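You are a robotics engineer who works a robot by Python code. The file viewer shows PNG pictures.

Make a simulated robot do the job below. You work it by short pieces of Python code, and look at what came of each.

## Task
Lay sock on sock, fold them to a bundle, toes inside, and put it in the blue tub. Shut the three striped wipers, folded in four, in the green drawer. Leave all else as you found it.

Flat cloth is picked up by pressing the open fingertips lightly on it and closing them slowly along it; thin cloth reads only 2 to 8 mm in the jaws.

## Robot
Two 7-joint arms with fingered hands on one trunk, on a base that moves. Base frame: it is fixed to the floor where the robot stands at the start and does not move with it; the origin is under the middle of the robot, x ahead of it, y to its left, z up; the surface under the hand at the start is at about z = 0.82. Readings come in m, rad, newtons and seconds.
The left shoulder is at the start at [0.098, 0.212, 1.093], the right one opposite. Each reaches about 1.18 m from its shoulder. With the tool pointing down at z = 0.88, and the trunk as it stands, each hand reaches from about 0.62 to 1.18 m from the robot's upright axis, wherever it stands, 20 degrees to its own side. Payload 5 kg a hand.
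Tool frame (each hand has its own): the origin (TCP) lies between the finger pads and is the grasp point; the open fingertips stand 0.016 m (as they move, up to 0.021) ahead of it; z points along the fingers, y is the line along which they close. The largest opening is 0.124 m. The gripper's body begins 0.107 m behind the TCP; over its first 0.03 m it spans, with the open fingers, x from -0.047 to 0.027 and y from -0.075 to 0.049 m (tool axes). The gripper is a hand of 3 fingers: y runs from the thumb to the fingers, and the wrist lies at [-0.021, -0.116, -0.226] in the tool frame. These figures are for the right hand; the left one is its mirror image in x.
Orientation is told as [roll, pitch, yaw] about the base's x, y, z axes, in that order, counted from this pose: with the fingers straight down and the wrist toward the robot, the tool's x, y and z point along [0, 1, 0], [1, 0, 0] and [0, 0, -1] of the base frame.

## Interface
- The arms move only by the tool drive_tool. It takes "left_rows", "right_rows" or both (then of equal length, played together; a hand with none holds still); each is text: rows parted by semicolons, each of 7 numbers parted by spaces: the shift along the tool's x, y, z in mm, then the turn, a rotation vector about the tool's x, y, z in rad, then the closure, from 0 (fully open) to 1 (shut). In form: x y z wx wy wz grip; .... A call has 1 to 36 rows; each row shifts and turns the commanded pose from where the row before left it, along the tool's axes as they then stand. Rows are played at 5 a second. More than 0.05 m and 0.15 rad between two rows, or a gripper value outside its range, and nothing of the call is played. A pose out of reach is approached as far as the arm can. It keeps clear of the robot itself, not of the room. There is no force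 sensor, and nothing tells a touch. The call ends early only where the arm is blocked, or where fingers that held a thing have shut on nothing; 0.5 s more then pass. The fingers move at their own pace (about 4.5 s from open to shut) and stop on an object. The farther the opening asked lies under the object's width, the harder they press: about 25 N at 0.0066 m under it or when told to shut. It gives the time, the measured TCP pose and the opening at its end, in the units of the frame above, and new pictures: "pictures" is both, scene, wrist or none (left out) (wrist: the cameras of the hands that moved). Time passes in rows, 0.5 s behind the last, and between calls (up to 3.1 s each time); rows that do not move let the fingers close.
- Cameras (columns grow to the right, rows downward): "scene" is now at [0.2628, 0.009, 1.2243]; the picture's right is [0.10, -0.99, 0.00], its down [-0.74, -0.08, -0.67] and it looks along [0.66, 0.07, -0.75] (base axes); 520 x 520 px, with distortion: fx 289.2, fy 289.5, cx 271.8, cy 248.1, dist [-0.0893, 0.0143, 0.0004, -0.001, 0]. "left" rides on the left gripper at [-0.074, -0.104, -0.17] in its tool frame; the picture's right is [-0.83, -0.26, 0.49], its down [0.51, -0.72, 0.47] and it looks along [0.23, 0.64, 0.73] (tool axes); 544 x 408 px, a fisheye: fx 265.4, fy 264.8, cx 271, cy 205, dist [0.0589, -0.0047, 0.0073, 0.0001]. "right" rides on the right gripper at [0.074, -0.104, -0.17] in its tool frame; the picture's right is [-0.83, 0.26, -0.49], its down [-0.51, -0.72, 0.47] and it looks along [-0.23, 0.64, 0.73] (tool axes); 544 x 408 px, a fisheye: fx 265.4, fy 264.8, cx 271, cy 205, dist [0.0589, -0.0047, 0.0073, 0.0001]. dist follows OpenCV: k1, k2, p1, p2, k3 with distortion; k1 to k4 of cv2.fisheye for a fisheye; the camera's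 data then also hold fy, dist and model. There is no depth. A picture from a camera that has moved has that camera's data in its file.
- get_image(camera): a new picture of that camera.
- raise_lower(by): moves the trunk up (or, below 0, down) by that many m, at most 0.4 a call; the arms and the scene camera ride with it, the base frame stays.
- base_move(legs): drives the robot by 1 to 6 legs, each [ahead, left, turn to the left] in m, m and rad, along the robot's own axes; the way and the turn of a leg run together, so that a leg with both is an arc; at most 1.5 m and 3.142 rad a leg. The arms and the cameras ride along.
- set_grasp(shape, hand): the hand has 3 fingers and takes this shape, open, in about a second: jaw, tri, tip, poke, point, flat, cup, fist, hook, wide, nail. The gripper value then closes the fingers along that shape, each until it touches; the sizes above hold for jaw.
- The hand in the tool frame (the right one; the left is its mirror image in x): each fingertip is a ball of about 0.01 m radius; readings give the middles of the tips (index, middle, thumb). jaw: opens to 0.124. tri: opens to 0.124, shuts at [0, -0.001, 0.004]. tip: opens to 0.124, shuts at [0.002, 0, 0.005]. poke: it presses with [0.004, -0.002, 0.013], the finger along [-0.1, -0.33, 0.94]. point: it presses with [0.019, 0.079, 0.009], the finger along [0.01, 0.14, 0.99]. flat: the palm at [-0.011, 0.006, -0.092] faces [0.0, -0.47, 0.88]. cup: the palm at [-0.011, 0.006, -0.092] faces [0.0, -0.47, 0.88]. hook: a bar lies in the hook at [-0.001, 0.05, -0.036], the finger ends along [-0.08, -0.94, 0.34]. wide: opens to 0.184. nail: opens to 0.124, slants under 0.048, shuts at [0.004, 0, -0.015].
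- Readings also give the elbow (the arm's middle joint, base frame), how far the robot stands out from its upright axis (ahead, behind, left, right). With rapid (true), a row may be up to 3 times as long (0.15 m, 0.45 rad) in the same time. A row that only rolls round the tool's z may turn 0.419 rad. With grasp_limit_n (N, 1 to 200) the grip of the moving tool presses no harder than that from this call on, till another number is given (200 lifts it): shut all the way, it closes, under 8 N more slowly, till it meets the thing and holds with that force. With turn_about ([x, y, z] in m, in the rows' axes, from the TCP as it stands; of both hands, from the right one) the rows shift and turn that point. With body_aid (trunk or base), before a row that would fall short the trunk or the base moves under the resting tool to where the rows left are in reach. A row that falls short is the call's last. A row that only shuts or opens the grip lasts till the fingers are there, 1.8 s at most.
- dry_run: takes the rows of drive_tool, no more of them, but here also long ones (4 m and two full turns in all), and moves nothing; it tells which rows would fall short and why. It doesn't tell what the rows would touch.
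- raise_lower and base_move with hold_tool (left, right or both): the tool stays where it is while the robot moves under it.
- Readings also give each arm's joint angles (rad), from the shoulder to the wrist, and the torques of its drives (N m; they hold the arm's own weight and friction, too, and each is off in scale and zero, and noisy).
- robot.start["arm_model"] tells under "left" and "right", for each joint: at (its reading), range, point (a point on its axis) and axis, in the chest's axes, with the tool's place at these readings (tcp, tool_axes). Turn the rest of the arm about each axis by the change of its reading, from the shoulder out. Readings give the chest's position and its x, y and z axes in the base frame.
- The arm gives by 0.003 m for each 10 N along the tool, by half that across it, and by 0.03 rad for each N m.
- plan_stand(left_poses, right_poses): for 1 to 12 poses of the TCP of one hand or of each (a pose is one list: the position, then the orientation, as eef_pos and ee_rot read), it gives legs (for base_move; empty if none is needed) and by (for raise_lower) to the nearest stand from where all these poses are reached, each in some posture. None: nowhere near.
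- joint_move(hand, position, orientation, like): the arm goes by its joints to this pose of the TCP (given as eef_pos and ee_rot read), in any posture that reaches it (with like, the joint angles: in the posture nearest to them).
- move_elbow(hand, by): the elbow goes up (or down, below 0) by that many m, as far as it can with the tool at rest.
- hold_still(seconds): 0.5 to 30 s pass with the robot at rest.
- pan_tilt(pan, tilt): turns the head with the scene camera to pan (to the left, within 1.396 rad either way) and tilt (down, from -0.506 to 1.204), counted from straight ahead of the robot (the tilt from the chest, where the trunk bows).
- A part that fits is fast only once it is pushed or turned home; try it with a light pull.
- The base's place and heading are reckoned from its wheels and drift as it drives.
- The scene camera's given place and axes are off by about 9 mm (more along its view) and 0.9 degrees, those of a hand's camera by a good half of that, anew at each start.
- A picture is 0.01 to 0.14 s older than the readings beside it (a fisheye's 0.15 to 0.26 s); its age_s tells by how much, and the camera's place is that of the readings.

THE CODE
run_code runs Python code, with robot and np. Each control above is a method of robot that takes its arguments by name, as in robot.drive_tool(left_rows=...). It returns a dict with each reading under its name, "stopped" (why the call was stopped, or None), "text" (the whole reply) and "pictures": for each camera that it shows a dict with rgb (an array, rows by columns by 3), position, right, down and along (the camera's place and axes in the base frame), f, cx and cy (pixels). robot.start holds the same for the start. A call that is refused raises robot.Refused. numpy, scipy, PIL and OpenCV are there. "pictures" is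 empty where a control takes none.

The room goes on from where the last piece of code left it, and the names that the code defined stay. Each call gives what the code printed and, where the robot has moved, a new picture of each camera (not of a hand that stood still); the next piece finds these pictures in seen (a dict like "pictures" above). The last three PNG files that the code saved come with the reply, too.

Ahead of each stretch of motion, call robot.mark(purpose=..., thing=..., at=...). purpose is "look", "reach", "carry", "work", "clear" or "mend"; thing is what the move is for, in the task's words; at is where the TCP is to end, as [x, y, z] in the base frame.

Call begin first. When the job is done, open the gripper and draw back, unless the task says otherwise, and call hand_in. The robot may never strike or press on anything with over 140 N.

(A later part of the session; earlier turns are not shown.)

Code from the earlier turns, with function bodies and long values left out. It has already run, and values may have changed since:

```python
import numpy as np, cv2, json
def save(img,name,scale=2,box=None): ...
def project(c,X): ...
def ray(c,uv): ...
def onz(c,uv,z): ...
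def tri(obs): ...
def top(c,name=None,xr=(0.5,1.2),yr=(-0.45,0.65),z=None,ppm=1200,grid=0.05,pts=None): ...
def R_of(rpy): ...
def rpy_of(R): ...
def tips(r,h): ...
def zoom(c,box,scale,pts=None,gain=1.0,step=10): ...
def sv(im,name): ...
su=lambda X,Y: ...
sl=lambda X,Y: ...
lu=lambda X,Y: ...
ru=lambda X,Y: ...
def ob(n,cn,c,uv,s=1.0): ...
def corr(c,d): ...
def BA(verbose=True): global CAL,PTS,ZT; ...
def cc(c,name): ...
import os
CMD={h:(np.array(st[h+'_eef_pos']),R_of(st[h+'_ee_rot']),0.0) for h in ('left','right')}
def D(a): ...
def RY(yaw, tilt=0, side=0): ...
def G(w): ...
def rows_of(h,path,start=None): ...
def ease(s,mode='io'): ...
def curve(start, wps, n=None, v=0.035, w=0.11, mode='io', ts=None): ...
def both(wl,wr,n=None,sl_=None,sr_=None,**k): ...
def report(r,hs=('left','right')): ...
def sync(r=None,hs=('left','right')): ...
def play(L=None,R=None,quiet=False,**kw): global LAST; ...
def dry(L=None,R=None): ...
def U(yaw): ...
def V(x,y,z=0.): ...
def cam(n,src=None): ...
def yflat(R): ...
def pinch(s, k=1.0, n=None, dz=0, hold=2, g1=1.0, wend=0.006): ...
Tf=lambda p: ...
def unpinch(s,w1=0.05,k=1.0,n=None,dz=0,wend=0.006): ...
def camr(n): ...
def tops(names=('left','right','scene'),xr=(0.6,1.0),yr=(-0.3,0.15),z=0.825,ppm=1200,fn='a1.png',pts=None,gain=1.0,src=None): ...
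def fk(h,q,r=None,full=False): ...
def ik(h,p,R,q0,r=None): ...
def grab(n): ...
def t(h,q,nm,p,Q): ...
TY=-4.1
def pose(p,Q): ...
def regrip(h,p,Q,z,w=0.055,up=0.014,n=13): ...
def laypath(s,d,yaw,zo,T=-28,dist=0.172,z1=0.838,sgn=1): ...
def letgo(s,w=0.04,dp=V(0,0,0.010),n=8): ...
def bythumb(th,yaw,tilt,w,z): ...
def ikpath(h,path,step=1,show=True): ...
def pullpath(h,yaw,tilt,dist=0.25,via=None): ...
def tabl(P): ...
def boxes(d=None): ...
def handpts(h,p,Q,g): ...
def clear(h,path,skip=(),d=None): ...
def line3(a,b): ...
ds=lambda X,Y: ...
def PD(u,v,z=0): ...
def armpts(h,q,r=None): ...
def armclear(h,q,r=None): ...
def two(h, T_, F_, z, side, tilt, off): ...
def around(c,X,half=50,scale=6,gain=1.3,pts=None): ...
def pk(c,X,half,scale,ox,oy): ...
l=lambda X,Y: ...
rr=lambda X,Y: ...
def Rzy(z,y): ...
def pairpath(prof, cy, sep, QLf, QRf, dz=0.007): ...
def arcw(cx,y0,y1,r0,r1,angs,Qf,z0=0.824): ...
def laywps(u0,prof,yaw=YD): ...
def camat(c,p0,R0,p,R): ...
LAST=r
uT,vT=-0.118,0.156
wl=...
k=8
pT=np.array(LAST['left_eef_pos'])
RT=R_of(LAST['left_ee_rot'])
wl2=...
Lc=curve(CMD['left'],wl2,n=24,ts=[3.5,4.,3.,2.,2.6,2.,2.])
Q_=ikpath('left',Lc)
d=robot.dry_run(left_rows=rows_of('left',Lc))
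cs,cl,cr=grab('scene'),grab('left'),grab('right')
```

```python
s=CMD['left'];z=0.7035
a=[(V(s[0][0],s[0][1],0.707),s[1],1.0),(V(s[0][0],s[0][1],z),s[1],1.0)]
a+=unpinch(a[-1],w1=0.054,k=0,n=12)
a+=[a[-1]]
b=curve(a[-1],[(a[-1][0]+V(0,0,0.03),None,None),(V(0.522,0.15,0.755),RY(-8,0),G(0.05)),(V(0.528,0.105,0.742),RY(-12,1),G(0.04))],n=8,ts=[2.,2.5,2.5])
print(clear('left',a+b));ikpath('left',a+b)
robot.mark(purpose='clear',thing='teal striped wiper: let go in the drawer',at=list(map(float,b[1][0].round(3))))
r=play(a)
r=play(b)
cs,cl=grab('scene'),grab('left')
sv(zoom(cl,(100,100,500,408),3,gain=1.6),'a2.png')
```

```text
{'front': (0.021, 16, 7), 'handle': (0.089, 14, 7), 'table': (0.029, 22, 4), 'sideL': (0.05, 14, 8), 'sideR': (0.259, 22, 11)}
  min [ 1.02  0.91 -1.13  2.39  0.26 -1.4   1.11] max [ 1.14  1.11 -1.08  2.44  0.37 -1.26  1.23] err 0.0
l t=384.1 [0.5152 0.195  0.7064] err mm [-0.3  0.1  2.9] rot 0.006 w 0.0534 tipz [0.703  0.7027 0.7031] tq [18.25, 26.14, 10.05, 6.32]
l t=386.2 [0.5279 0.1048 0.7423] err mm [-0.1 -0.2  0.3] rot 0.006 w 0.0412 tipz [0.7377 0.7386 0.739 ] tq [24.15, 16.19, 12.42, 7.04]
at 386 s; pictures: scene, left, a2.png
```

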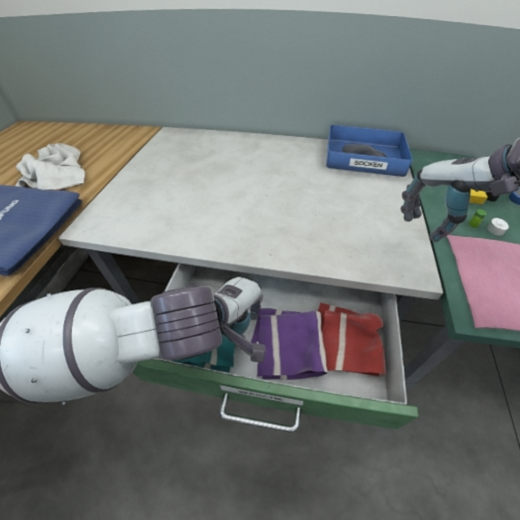

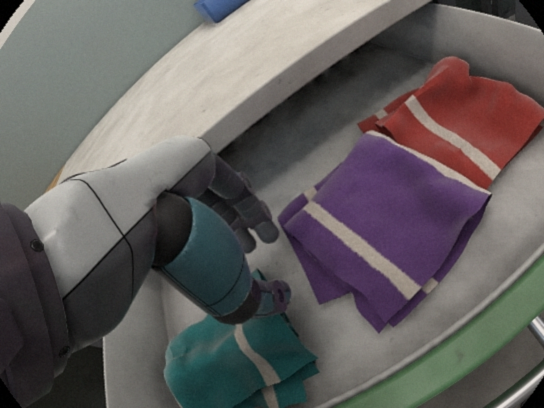

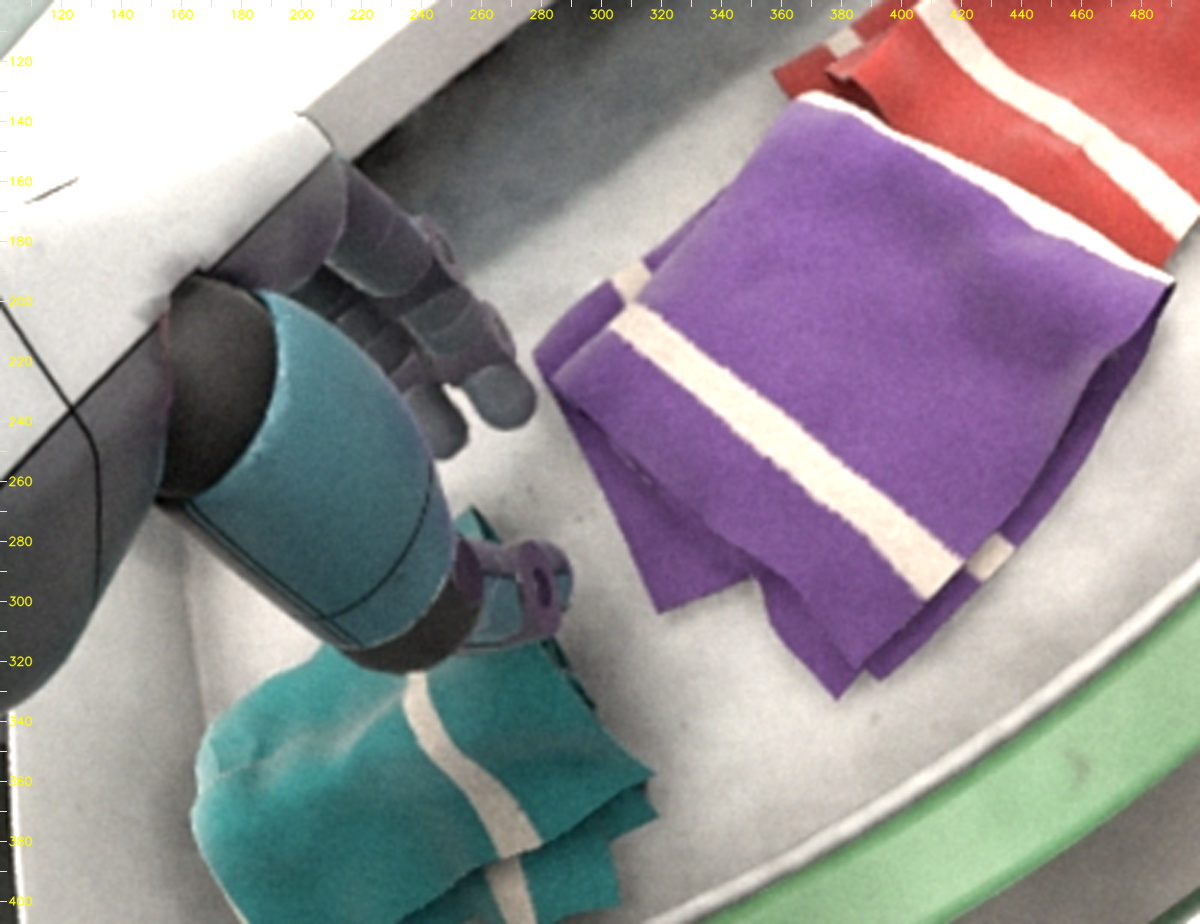

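```python
tp=tips(LAST,'left');print(tp)
t1=np.clip(top(cl,'tmp.png',xr=(0.40,0.66),yr=(-0.12,0.30),z=0.695,ppm=3500,pts=tp,grid=0.02)*1.7,0,255).astype(np.uint8);os.remove('tmp.png');sv(t1,'a1.png')
print('C',onz(cl,[(319,304)],0.695),'B',onz(cl,[(378.5,333)],0.696),'D',onz(cl,[(393,326)],0.694),'A',onz(cl,[(386,323)],0.698))
print('teal',onz(cl,[(318,357),(319,372),(306,400)],0.70))
```

```text
[[0.5542 0.0904 0.7377]
 [0.5607 0.1139 0.7386]
 [0.4979 0.111  0.739 ]]
C [[0.4908 0.0951 0.695 ]] B [[0.4401 0.0684 0.696 ]] D [[0.4378 0.0564 0.694 ]] A [[0.4424 0.0591 0.698 ]]
teal [[0.4517 0.1185 0.7   ]
 [0.4408 0.1241 0.7   ]
 [0.4267 0.1452 0.7   ]]
at 386 s; pictures: a1.png
```

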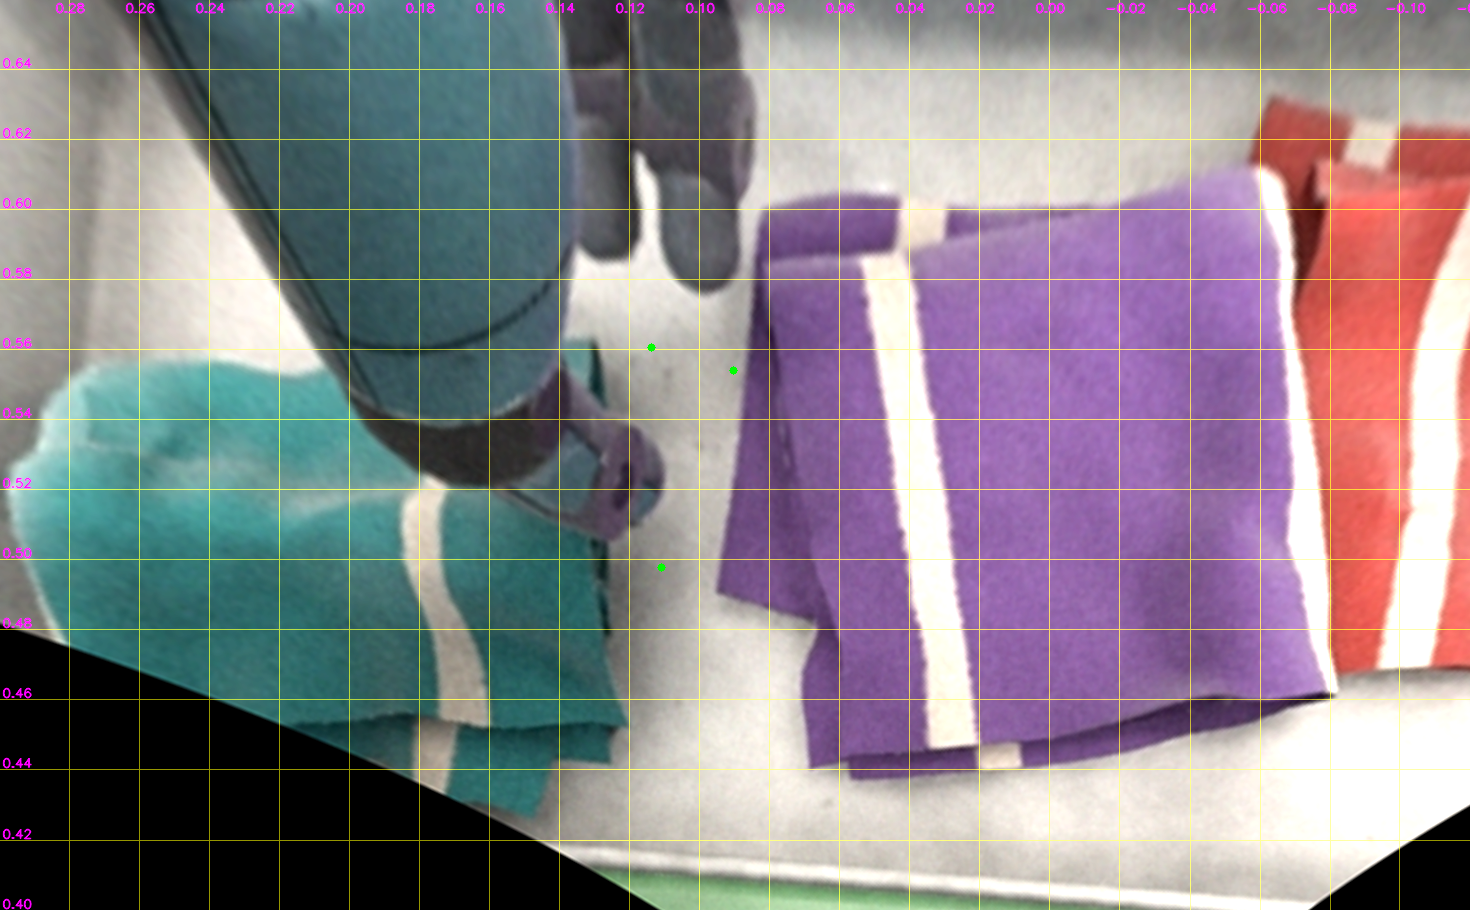

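```python
w0=0.031
s1=bythumb(V(0.472,0.0875),3,0.6,w0,0.699);print(handpts('left',*s1)[0][:3].round(4))
a=curve(CMD['left'],[(s1[0]+V(0.003,0.002,0.02),s1[1],s1[2]),s1],n=7,ts=[3.,2.])
c=pinch(s1,k=-0.8,n=8,hold=3)
Q_=ikpath('left',a+c);print(clear('left',a+c),armclear('left',Q_[-1]))
d=robot.dry_run(left_rows=rows_of('left',a+c));print(d['text'][:200])
```

```text
[[0.5245 0.0812 0.6943]
 [0.5231 0.1062 0.6943]
 [0.473  0.0876 0.6957]]
  min [ 1.02  0.79 -1.19  2.38  0.09 -1.64  1.15] max [ 1.12  0.89 -1.14  2.42  0.29 -1.44  1.35] err 0.0
{'front': (0.012, 13, 7), 'handle': (0.043, 13, 7), 'table': (0.035, 0, 4), 'sideL': (0.144, 0, 8), 'sideR': (0.198, 17, 11)} {'front': (0.136, 7), 'handle': (0.196, 7), 'table': (0.281, 8), 'sideL': (0.151, 5), 'sideR': (0.329, 8)}
every row is in reach
left fingertips at the last pose, as now bent (base frame): [[0.518, 0.081, 0.695], [0.518, 0.106, 0.696], [0.459, 0.087, 0.696]]
at 386 s; pictures: scene
```

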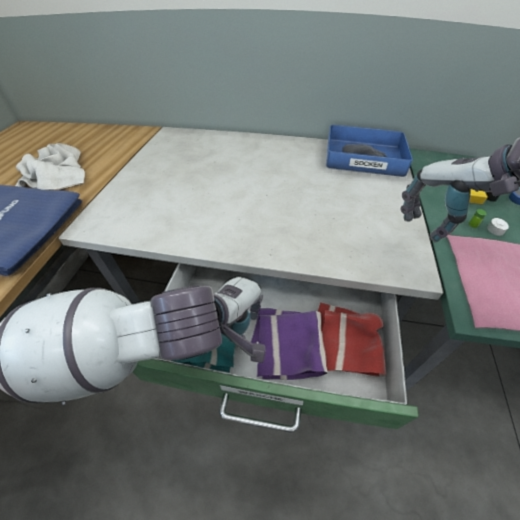

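```python
cs=cam('scene')
print(tabl(onz(cl,[(330,402),(420,351),(495,289)],0.777)),tabl(onz(cs,[(136,353),(405,403.5)],0.777)),tabl(onz(cs,[(124,353),(418,406)],0.787)))
sv(zoom(cl,(300,230,544,408),5,gain=1.3),'a1.png')
```

```text
[[-0.226   0.055   0.777 ]
 [-0.2264  0.0056  0.777 ]
 [-0.2252 -0.0397  0.777 ]] [[-0.2191  0.2523  0.777 ]
 [-0.2235 -0.2482  0.777 ]] [[-0.2268  0.2697  0.787 ]
 [-0.2276 -0.2665  0.787 ]]
at 386 s; pictures: a1.png
```

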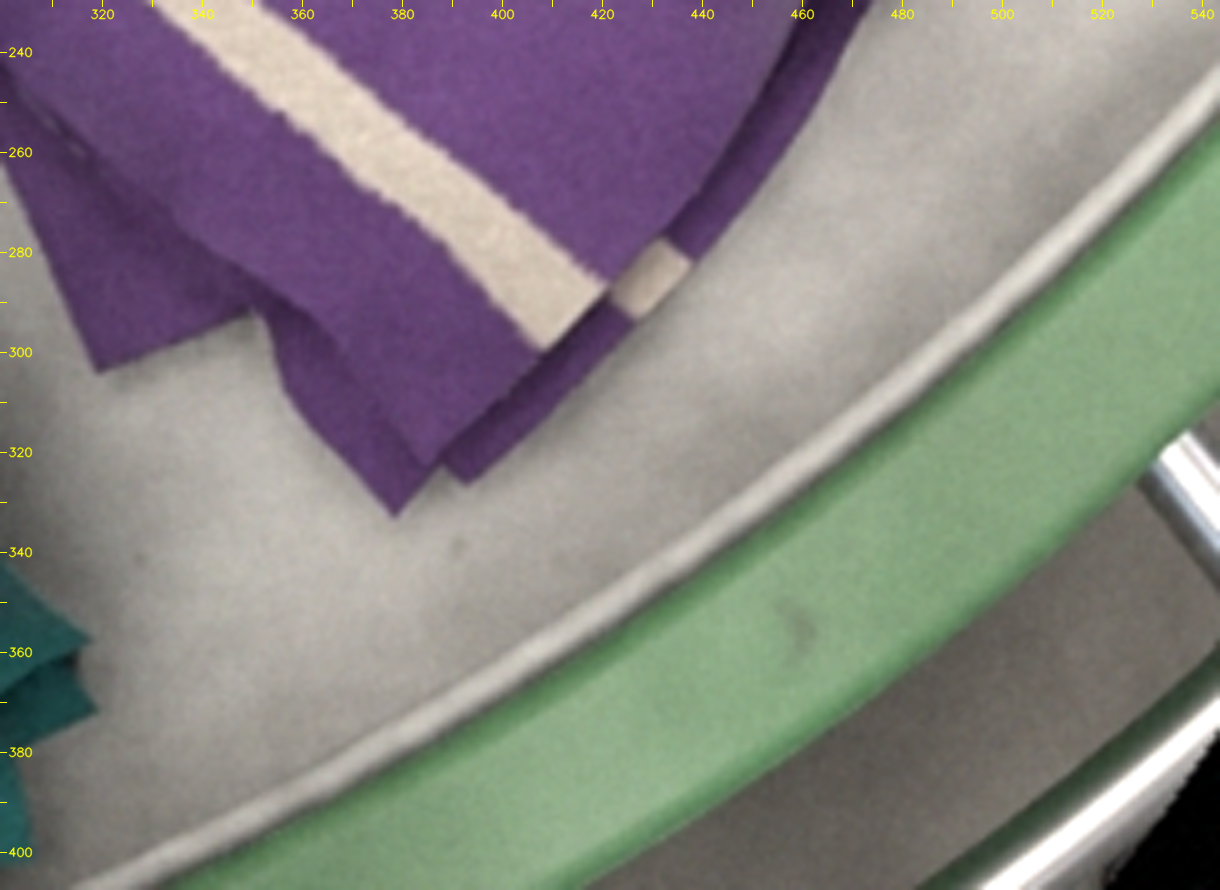

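```python
robot.mark(purpose='mend',thing='purple striped wiper: even the stray corner',at=list(map(float,s1[0].round(3))))
r=play(a);e=r['left_eef_pos'][2]-s1[0][2];print(tips(r,'left'))
clA=grab('left')
assert 0.002<e<0.009
c=pinch(s1,k=-0.7,n=8,hold=3)
r=play(c);print(tips(r,'left'))
cl=grab('left')
sv(np.hstack([zoom(clA,(230,170,420,340),5,gain=1.9),zoom(cl,(230,170,420,340),5,gain=1.9)]),'a1.png')
```

```text
l t=388.0 [0.499  0.0882 0.7034] err mm [ 0.5 -0.7  4.4] rot 0.002 w 0.0313 tipz [0.698  0.6977 0.7005] tq [18.79, 14.81, 7.16, 6.72]
[[0.5252 0.0795 0.698 ]
 [0.5234 0.1057 0.6977]
 [0.4748 0.0881 0.7005]]
l t=390.5 [0.4905 0.0875 0.7028] err mm [ 0.8 -0.9  3.8] rot 0.009 w 0.0046 tipz [0.6989 0.7005 0.7031] tq [16.96, 17.28, 6.37, 7.39]
[[0.501  0.0804 0.6989]
 [0.496  0.1039 0.7005]
 [0.4894 0.0871 0.7031]]
at 391 s; pictures: scene, left, a1.png
```

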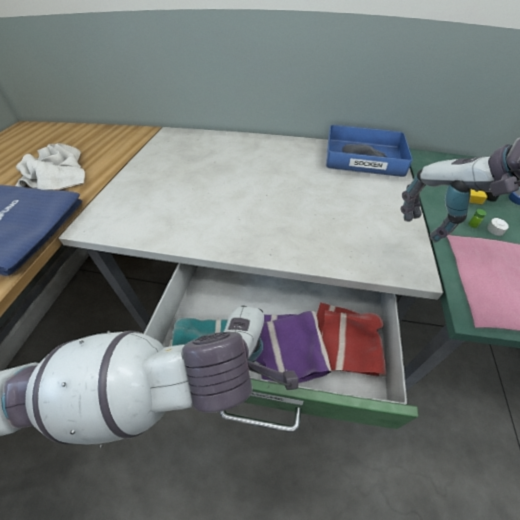

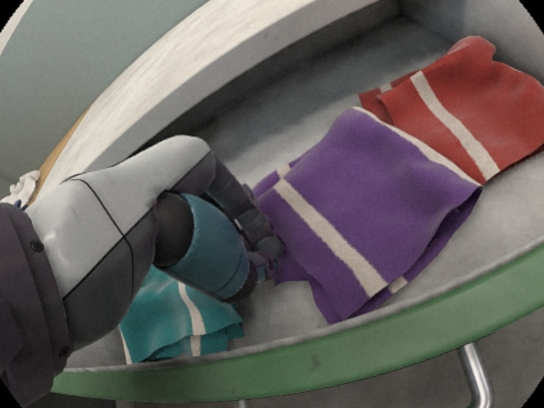

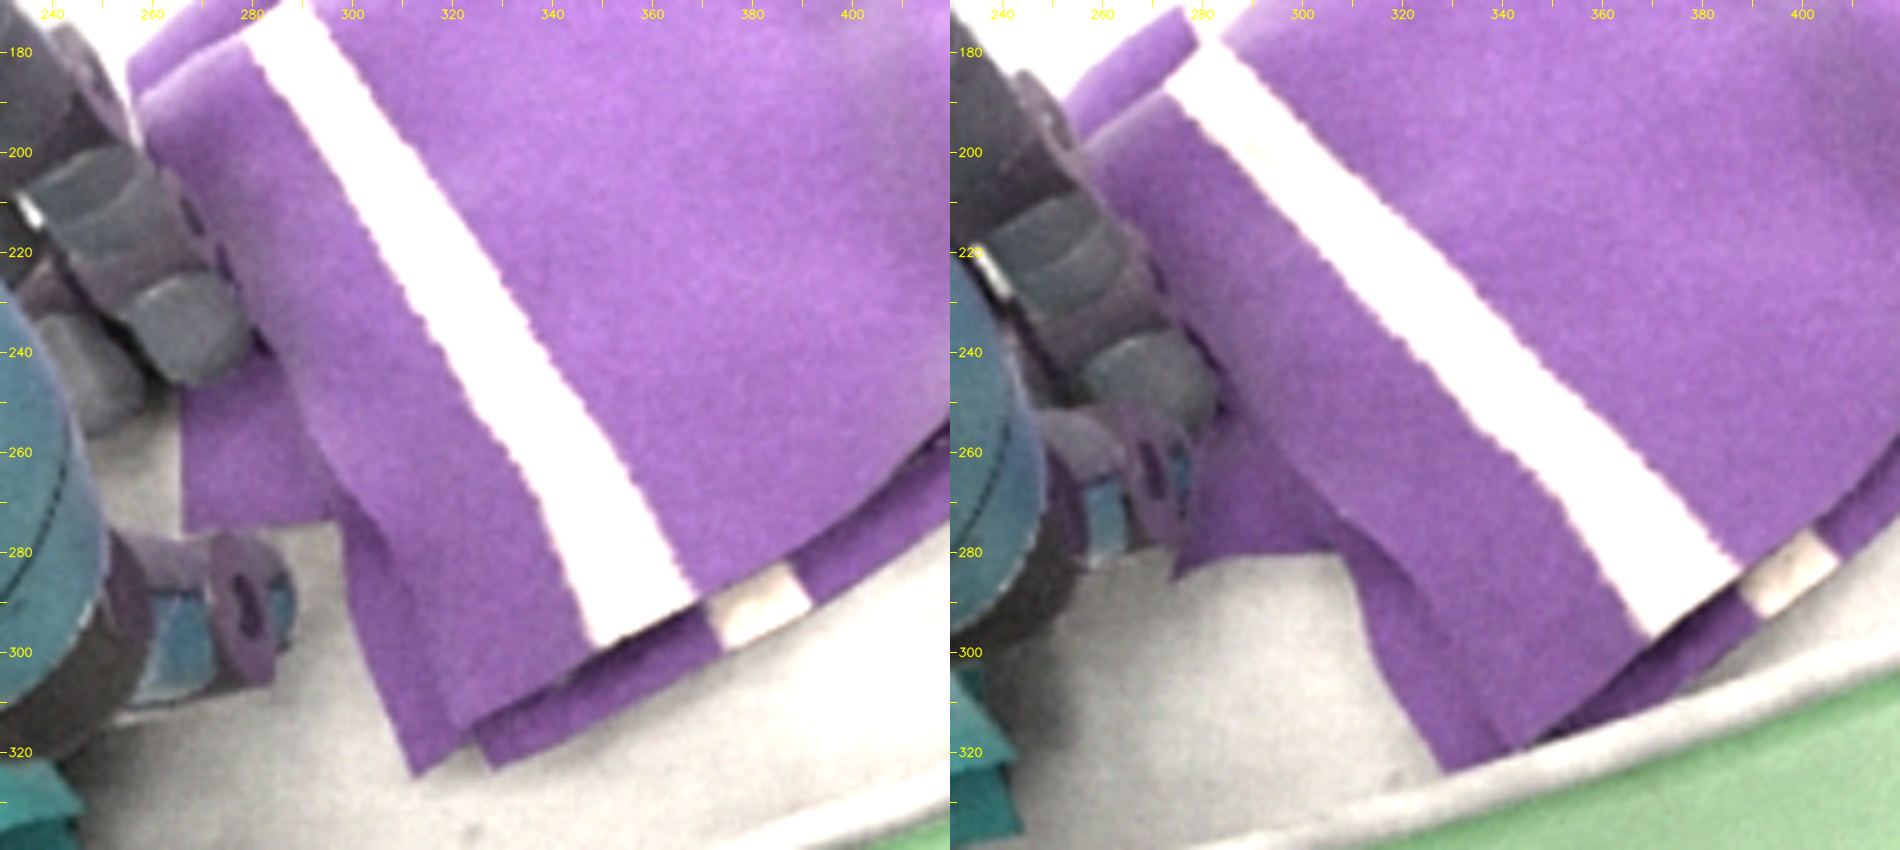

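```python
tp=tips(LAST,'left')
t1=np.clip(top(cl,'tmp.png',xr=(0.40,0.66),yr=(-0.12,0.20),z=0.695,ppm=3500,pts=tp,grid=0.02)*1.8,0,255).astype(np.uint8);os.remove('tmp.png');sv(t1,'a1.png')
print('C',onz(cl,[(274,286)],0.695),'B',onz(cl,[(330,325)],0.696),'A',onz(cl,[(345,321)],0.698))
print(tabl(onz(cl,[(250,357),(340,325),(420,300)],0.777)))
cs=grab('scene');print(tabl(onz(cs,[(418,406)],0.787)));sv(zoom(cs,(160,290,430,430),6,gain=1.2),'a2.png')
```

```text
C [[0.4719 0.0877 0.695 ]] B [[0.4267 0.0538 0.696 ]] A [[0.425  0.0427 0.698 ]]
[[-0.2296  0.0228  0.777 ]
 [-0.2261 -0.0173  0.777 ]
 [-0.2275 -0.0473  0.777 ]]
[[-0.2279 -0.2667  0.787 ]]
at 391 s; pictures: a1.png, a2.png
```

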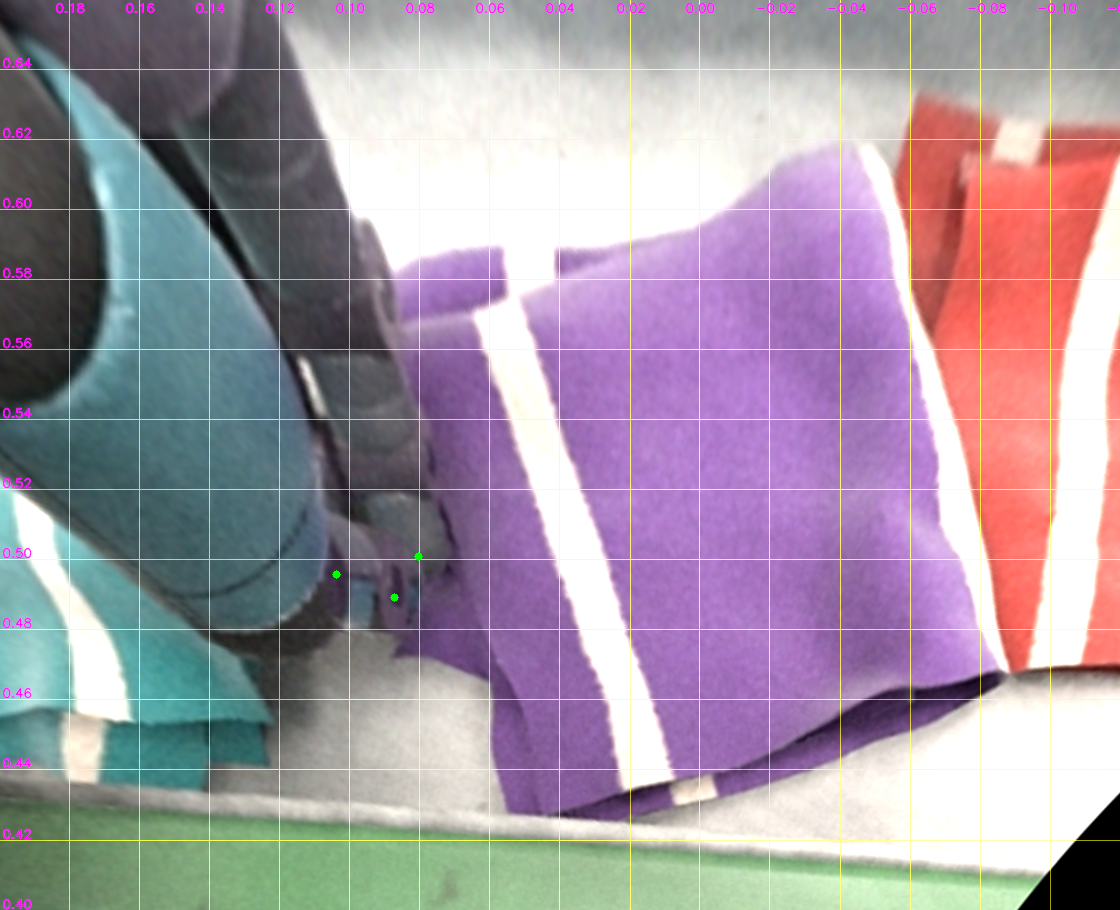

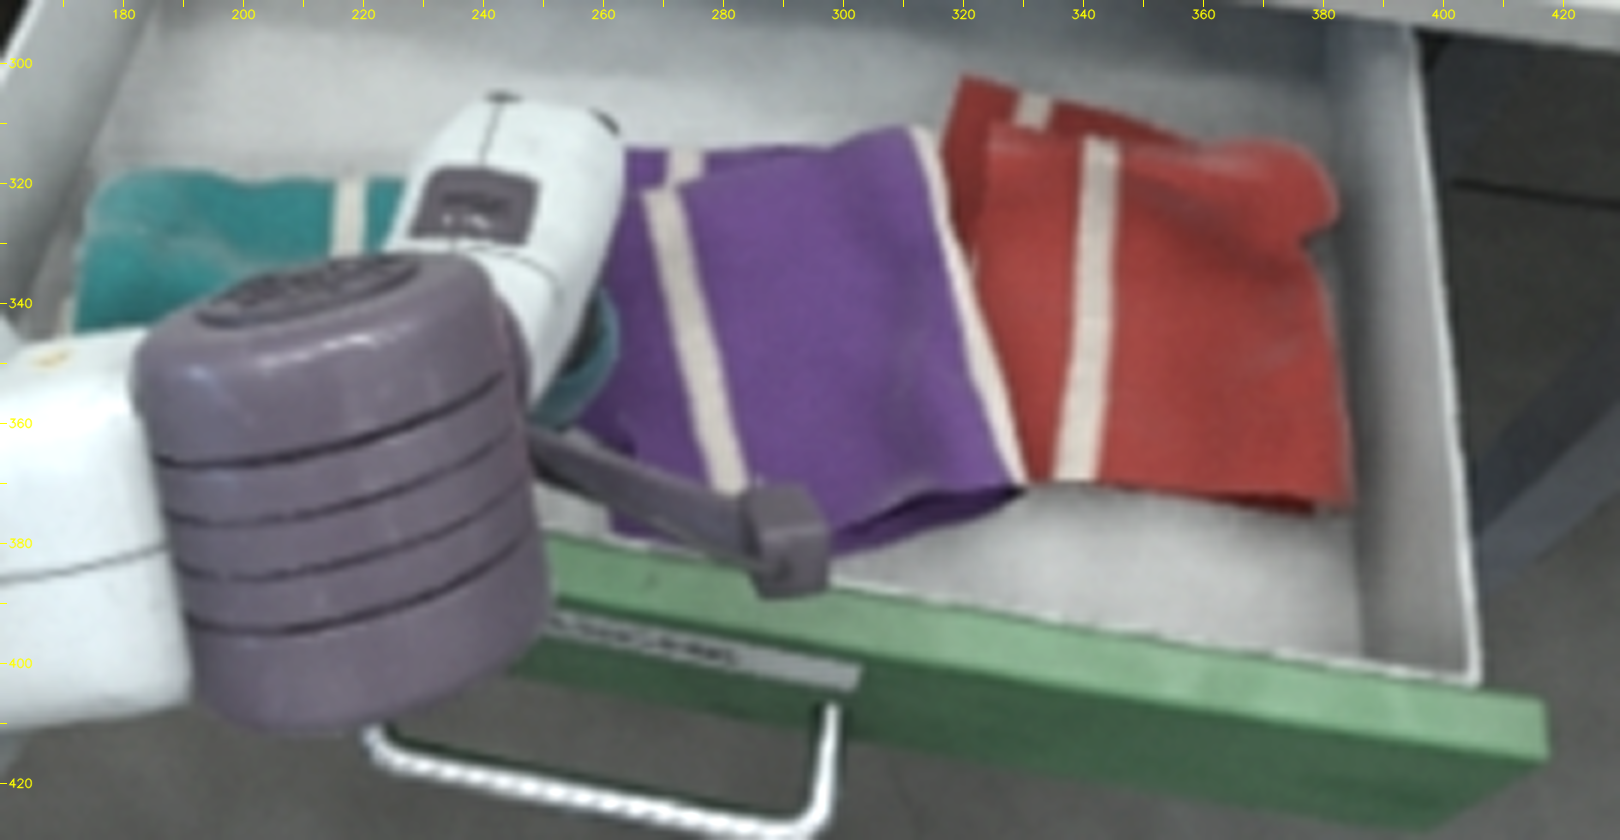

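```python
Qd=RY(-80,0.3,2);s0=CMD['left'];g_=G(0.006)
off=Qd@V(-0.009,0.013,0.004);off[2]=0
p0=V(0.497,0.081,0.6995)-off;p1=V(0.455,0.071,0.6995)-off
a=curve(s0,[(s0[0]+V(0.003,0,0.012),RY(-4,0.6),g_),(p0*0.6+s0[0]*0.4+V(0.002,0,0.022),RY(-42,0.5,1),g_),(p0+V(0,0,0.013),RY(-76,0.3,2),g_),(p0,Qd,g_)],n=15,ts=[1.6,5.,4.6,1.8])
c=curve(a[-1],[(p1,None,None)],n=8)
Q_=ikpath('left',a+c);print(clear('left',a),clear('left',c),[armclear('left',q)['front'][0] for q in Q_[::3]],armclear('left',Q_[-1]))
d=robot.dry_run(left_rows=rows_of('left',a+c));print(d['text'][:100]);assert d['text'].startswith('every') and clear('left',c)['front'][0]>0.012 and armclear('left',Q_[-1])['front'][0]>0.11
r=play(a);print(tips(r,'left'),armclear('left',r['left_joint angles']))
clA=grab('left')
r=play(c);print(tips(r,'left'))
cs,cl=grab('scene'),grab('left')
sv(np.hstack([zoom(clA,(170,170,360,370),5,gain=1.9),zoom(cl,(170,170,360,370),5,gain=1.9)]),'a1.png')
sv(zoom(cs,(220,290,360,400),8,gain=1.3),'a2.png')
```

```text
min [ 1.03  0.81 -1.42  2.18  0.11 -1.6  -0.3 ] max [ 1.42  1.04 -1.18  2.41  1.17 -0.78  1.32] err 0.0
{'front': (0.014, 0, 7), 'handle': (0.047, 0, 7), 'table': (0.07, 5, 4), 'sideL': (0.104, 14, 10), 'sideR': (0.203, 0, 11)} {'front': (0.018, 7, 7), 'handle': (0.049, 7, 6), 'table': (0.092, 0, 8), 'sideL': (0.104, 0, 10), 'sideR': (0.217, 7, 4)} [0.139, 0.151, 0.159, 0.161, 0.163, 0.155, 0.149, 0.143] {'front': (0.143, 8), 'handle': (0.226, 8), 'table': (0.212, 8), 'sideL': (0.163, 7), 'sideR': (0.425, 8)}
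every row is in reach
left fingertips at the last pose, as now bent (base frame): [[0.456, 0.074, 0.
l t=393.8 [0.5035 0.0944 0.7034] err mm [ 0.  -1.   3.9] rot 0.007 w 0.0067 tipz [0.6987 0.6991 0.6993] tq [24.61, 15.34, 10.86, 5.25]
[[0.4967 0.0811 0.6987]
 [0.5223 0.0843 0.6991]
 [0.5015 0.108  0.6993]] {'front': (0.16, 7), 'handle': (0.247, 8), 'table': (0.18, 8), 'sideL': (0.166, 7), 'sideR': (0.438, 8)}
l t=395.8 [0.4628 0.0842 0.7043] err mm [ 1.3 -1.2  4.8] rot 0.007 w 0.0055 tipz [0.6994 0.7    0.6997] tq [19.02, 17.33, 7.69, 5.53]
[[0.4563 0.07   0.6994]
 [0.4816 0.0741 0.7   ]
 [0.4608 0.0966 0.6997]]
at 396 s; pictures: scene, left, a1.png, a2.png
```

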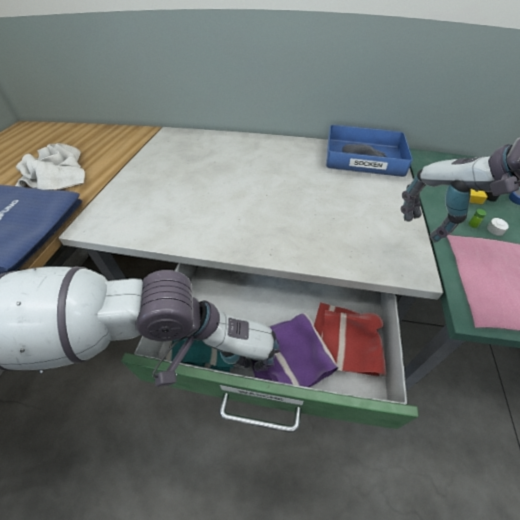

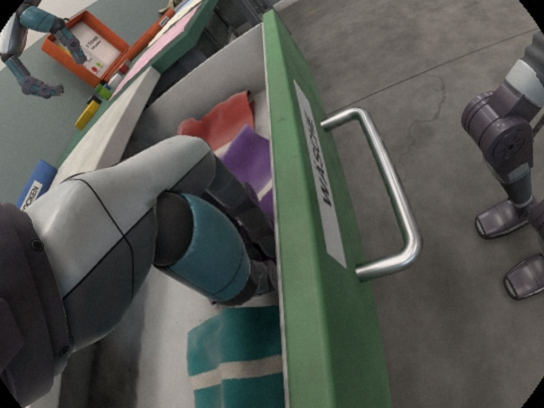

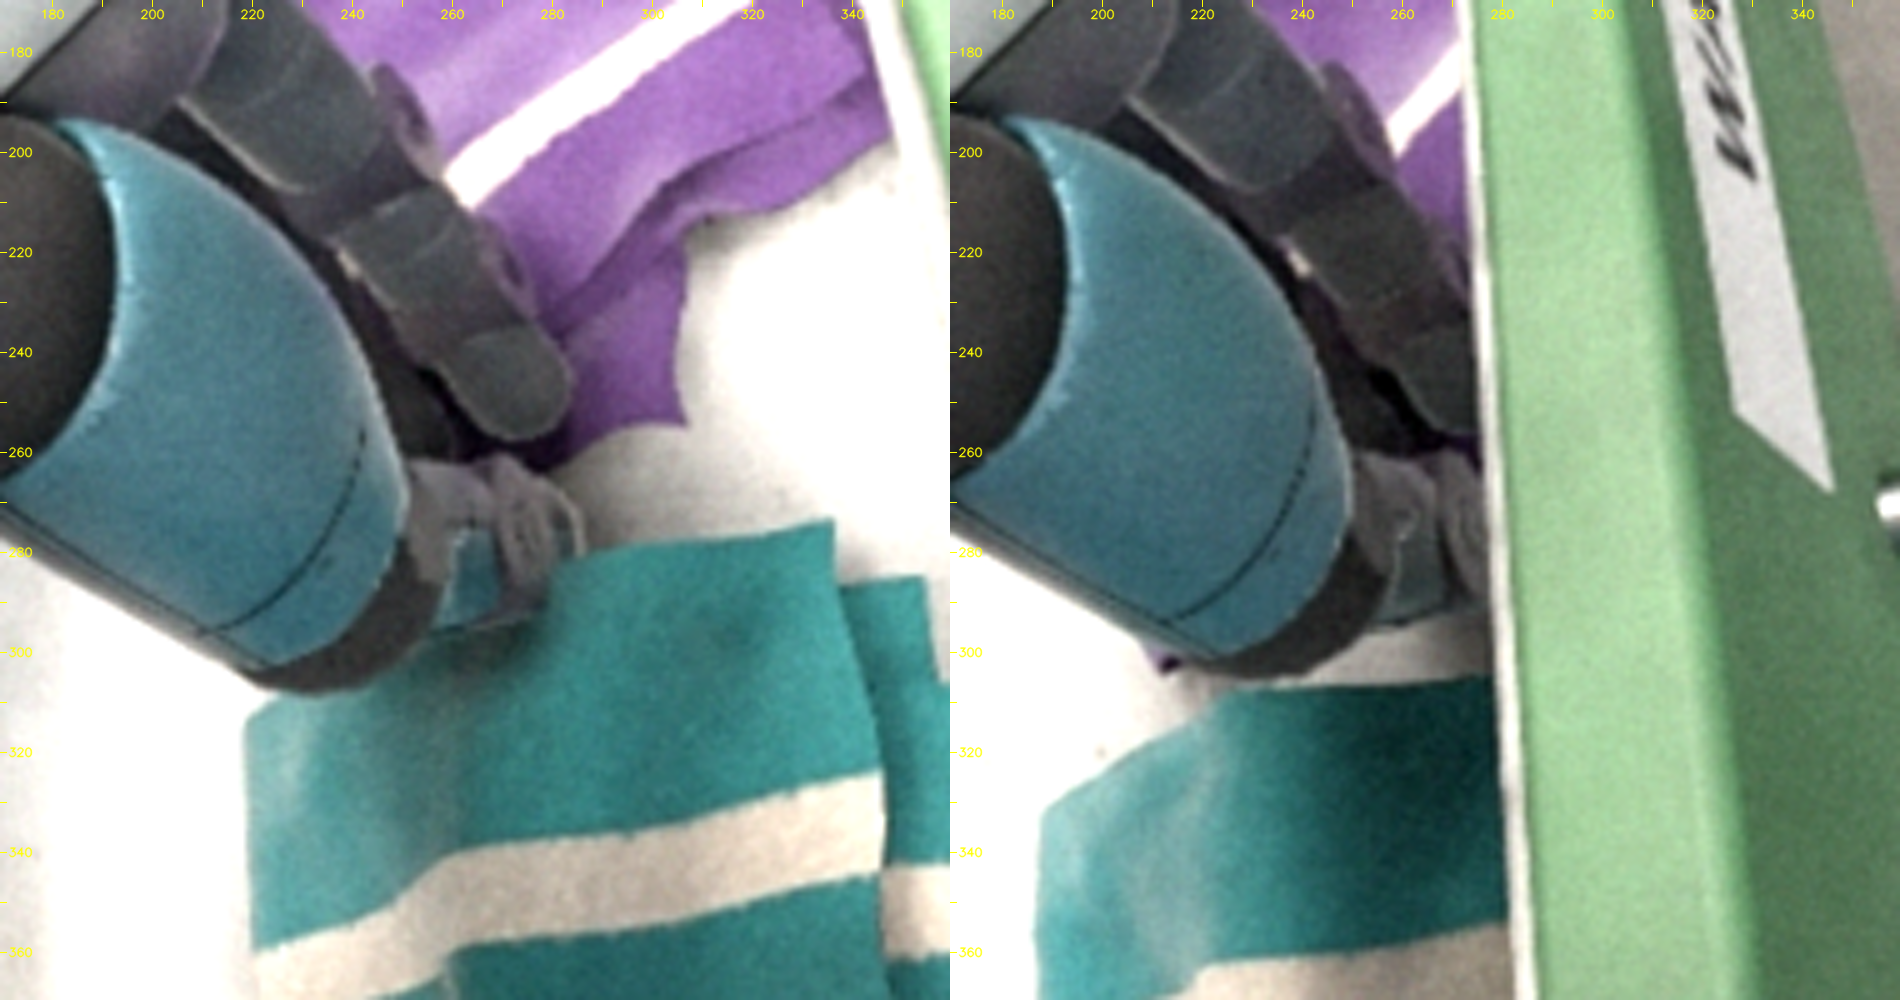

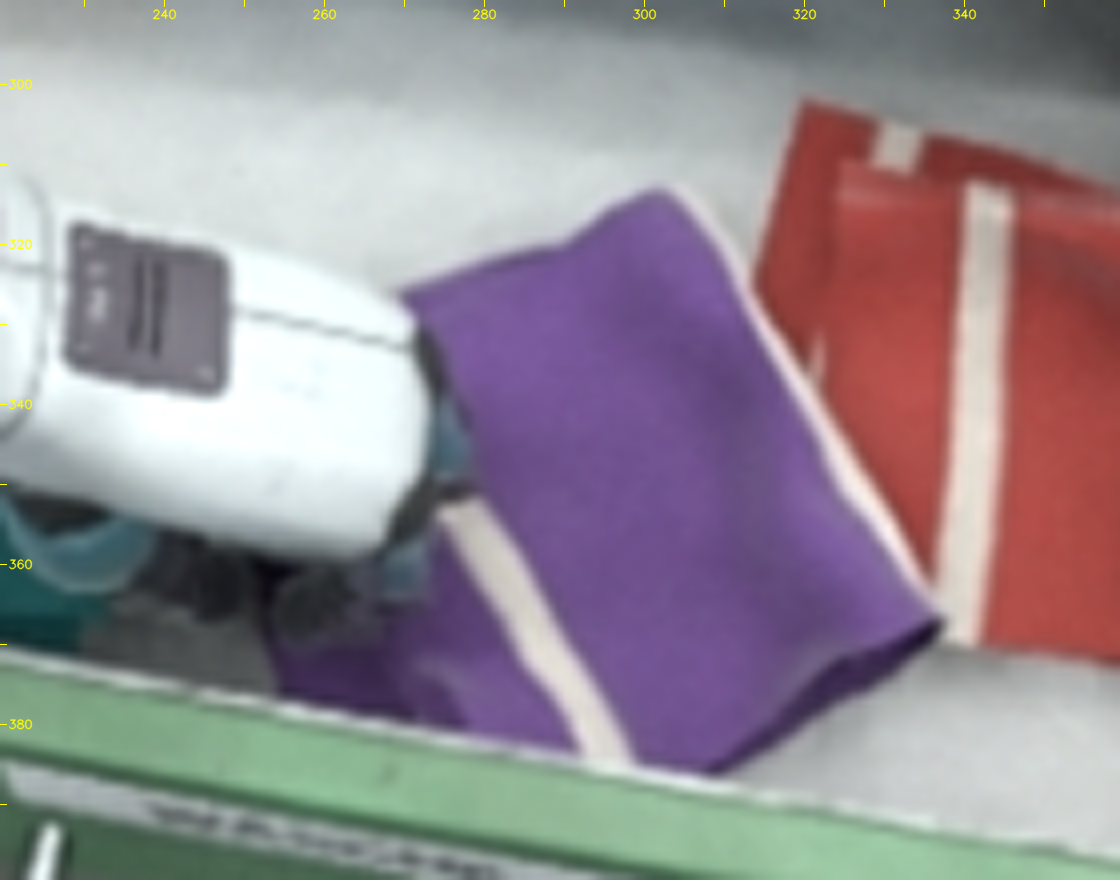

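```python
s0=CMD['left']
a=curve(s0,[(s0[0]+V(0.002,0,0.02),None,G(0.012)),(V(0.49,0.05,0.752),RY(-84,0.6,0),G(0.035)),(V(0.512,0.012,0.748),RY(-84,0.6,0),G(0.055))],n=10,ts=[1.5,3.,3.])
Q_=ikpath('left',a);print(clear('left',a),armclear('left',Q_[-1]))
r=play(a)
cs,cl=grab('scene'),grab('left');tp=tips(r,'left')
t1=np.clip(top(cl,'tmp.png',xr=(0.39,0.66),yr=(-0.12,0.20),z=0.696,ppm=3500,pts=tp,grid=0.02)*1.8,0,255).astype(np.uint8);os.remove('tmp.png');sv(t1,'a1.png')
sv(zoom(cl,(190,150,420,400),4,gain=1.9),'a2.png')
```

```text
min [ 1.41  0.85 -1.45  2.17  1.06 -0.9  -0.25] max [ 1.53  1.05 -1.41  2.3   1.25 -0.79 -0.19] err 0.0
{'front': (0.018, 0, 7), 'handle': (0.049, 0, 6), 'table': (0.078, 9, 4), 'sideL': (0.115, 0, 10), 'sideR': (0.137, 9, 4)} {'front': (0.2, 5), 'handle': (0.28, 8), 'table': (0.19, 8), 'sideL': (0.208, 5), 'sideR': (0.386, 8)}
l t=398.3 [0.5124 0.0107 0.7482] err mm [ 0.4 -1.3  0.2] rot 0.002 w 0.0493 tipz [0.7444 0.7436 0.7436] tq [31.25, 9.09, 15.02, 6.12]
at 398 s; pictures: scene, left, a1.png, a2.png
```

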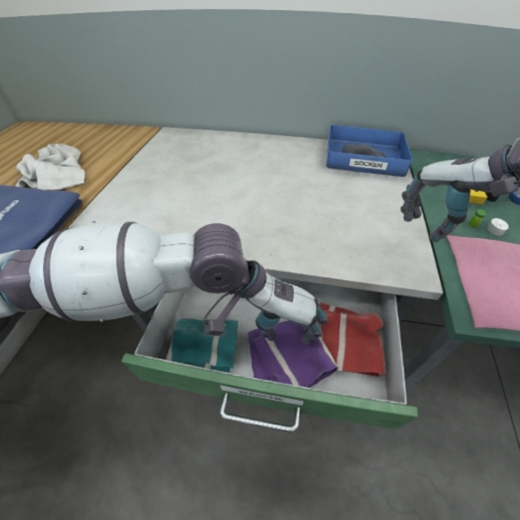

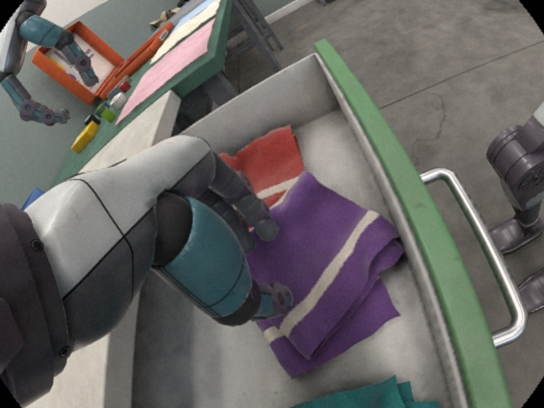

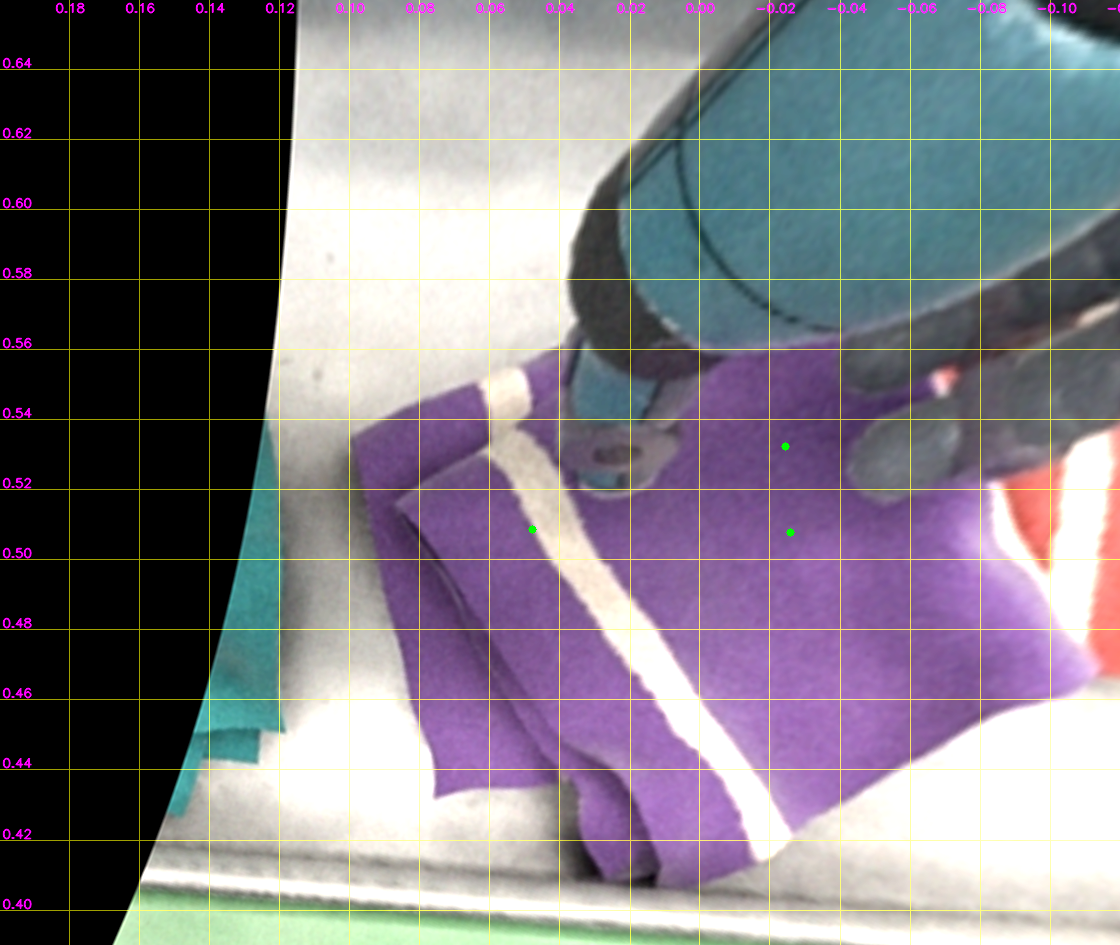

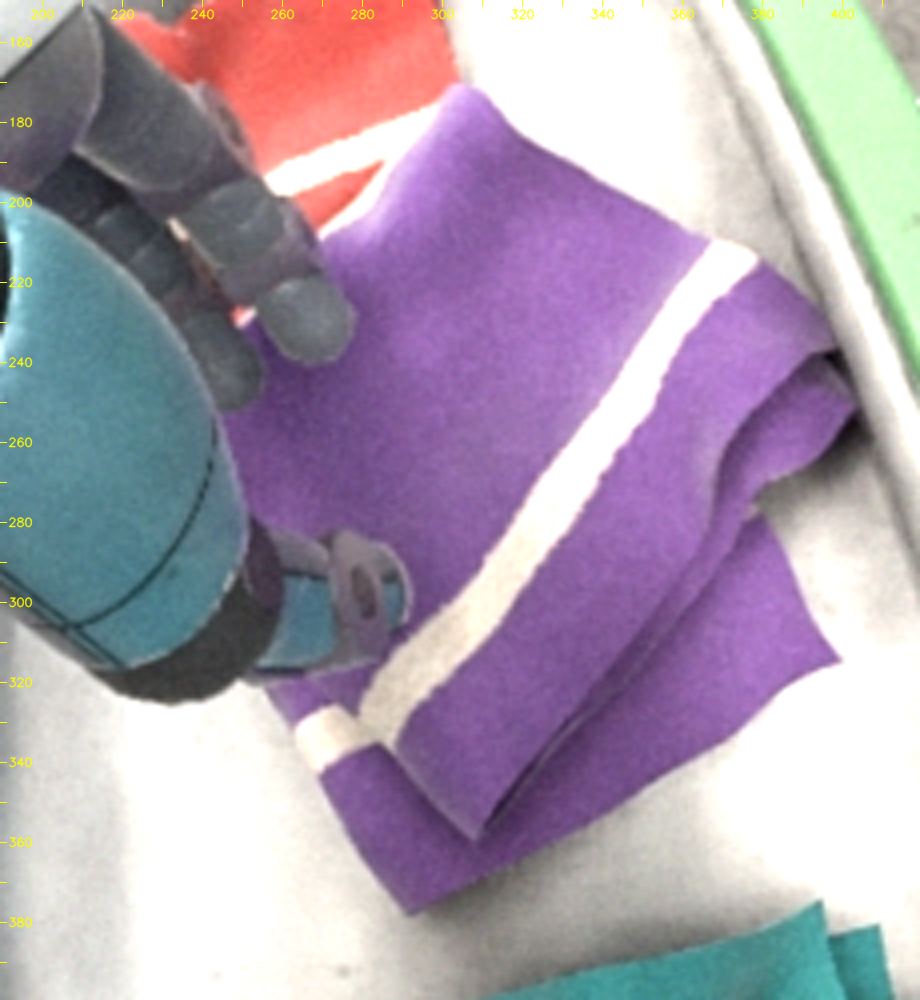

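```python
z=0.7025
Q0=RY(-84,0.6);Q1=RY(-91,0.6)
a=curve(CMD['left'],[(V(0.508,0.010,0.715),Q0,G(0.052)),(V(0.508,0.010,z),Q0,G(0.052))],n=5)
c=curve(a[-1],[(V(0.553,0.017,z),Q1,None)],n=6)
b=curve(c[-1],[(V(0.553,0.018,0.728),None,None),(V(0.54,0.05,0.752),RY(-45,0.6),G(0.042)),(V(0.522,0.082,0.735),RY(8,0.6),G(0.035))],n=17,ts=[2.,7.,8.])
Q_=ikpath('left',a+c+b);print(clear('left',a+c+b),[armclear('left',q)['front'][0] for q in Q_[::3]])
d=robot.dry_run(left_rows=rows_of('left',a+c+b));print(d['text'][:100]);assert d['text'].startswith('every')
robot.mark(purpose='mend',thing='purple striped wiper: slide it clear of the drawer front to refold it',at=[0.553,0.017,z])
r=play(a+c)
r=play(b);print(armclear('left',r['left_joint angles']))
cl=grab('left');tp=tips(r,'left')
t1=np.clip(top(cl,'tmp.png',xr=(0.40,0.68),yr=(-0.14,0.18),z=0.695,ppm=3500,pts=tp,grid=0.02)*1.8,0,255).astype(np.uint8);os.remove('tmp.png');sv(t1,'a1.png')
```

```text
min [ 1.12  0.74 -1.45  1.99  0.18 -1.74 -0.53] max [ 1.55  0.9  -1.17  2.39  1.41 -0.85  1.4 ] err 0.0
{'front': (0.041, 27, 7), 'handle': (0.085, 27, 6), 'table': (0.022, 20, 4), 'sideL': (0.145, 10, 10), 'sideR': (0.133, 2, 4)} [0.194, 0.169, 0.168, 0.179, 0.194, 0.197, 0.189, 0.176, 0.158, 0.143]
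every row is in reach
left fingertips at the last pose, as now bent (base frame): [[0.559, 0.077, 0.
l t=401.0 [0.5528 0.0157 0.705 ] err mm [-0.2 -1.3  2.5] rot 0.004 w 0.0513 tipz [0.7001 0.7005 0.7007] tq [32.25, 9.27, 12.91, 4.32]
l t=404.9 [0.5222 0.0812 0.7351] err mm [ 0.2 -0.8  0.1] rot 0.006 w 0.0339 tipz [0.731  0.7303 0.7307] tq [26.3, 11.6, 10.82, 8.55]
{'front': (0.148, 4), 'handle': (0.229, 7), 'table': (0.268, 8), 'sideL': (0.159, 4), 'sideR': (0.334, 8)}
at 405 s; pictures: scene, left, a1.png
```

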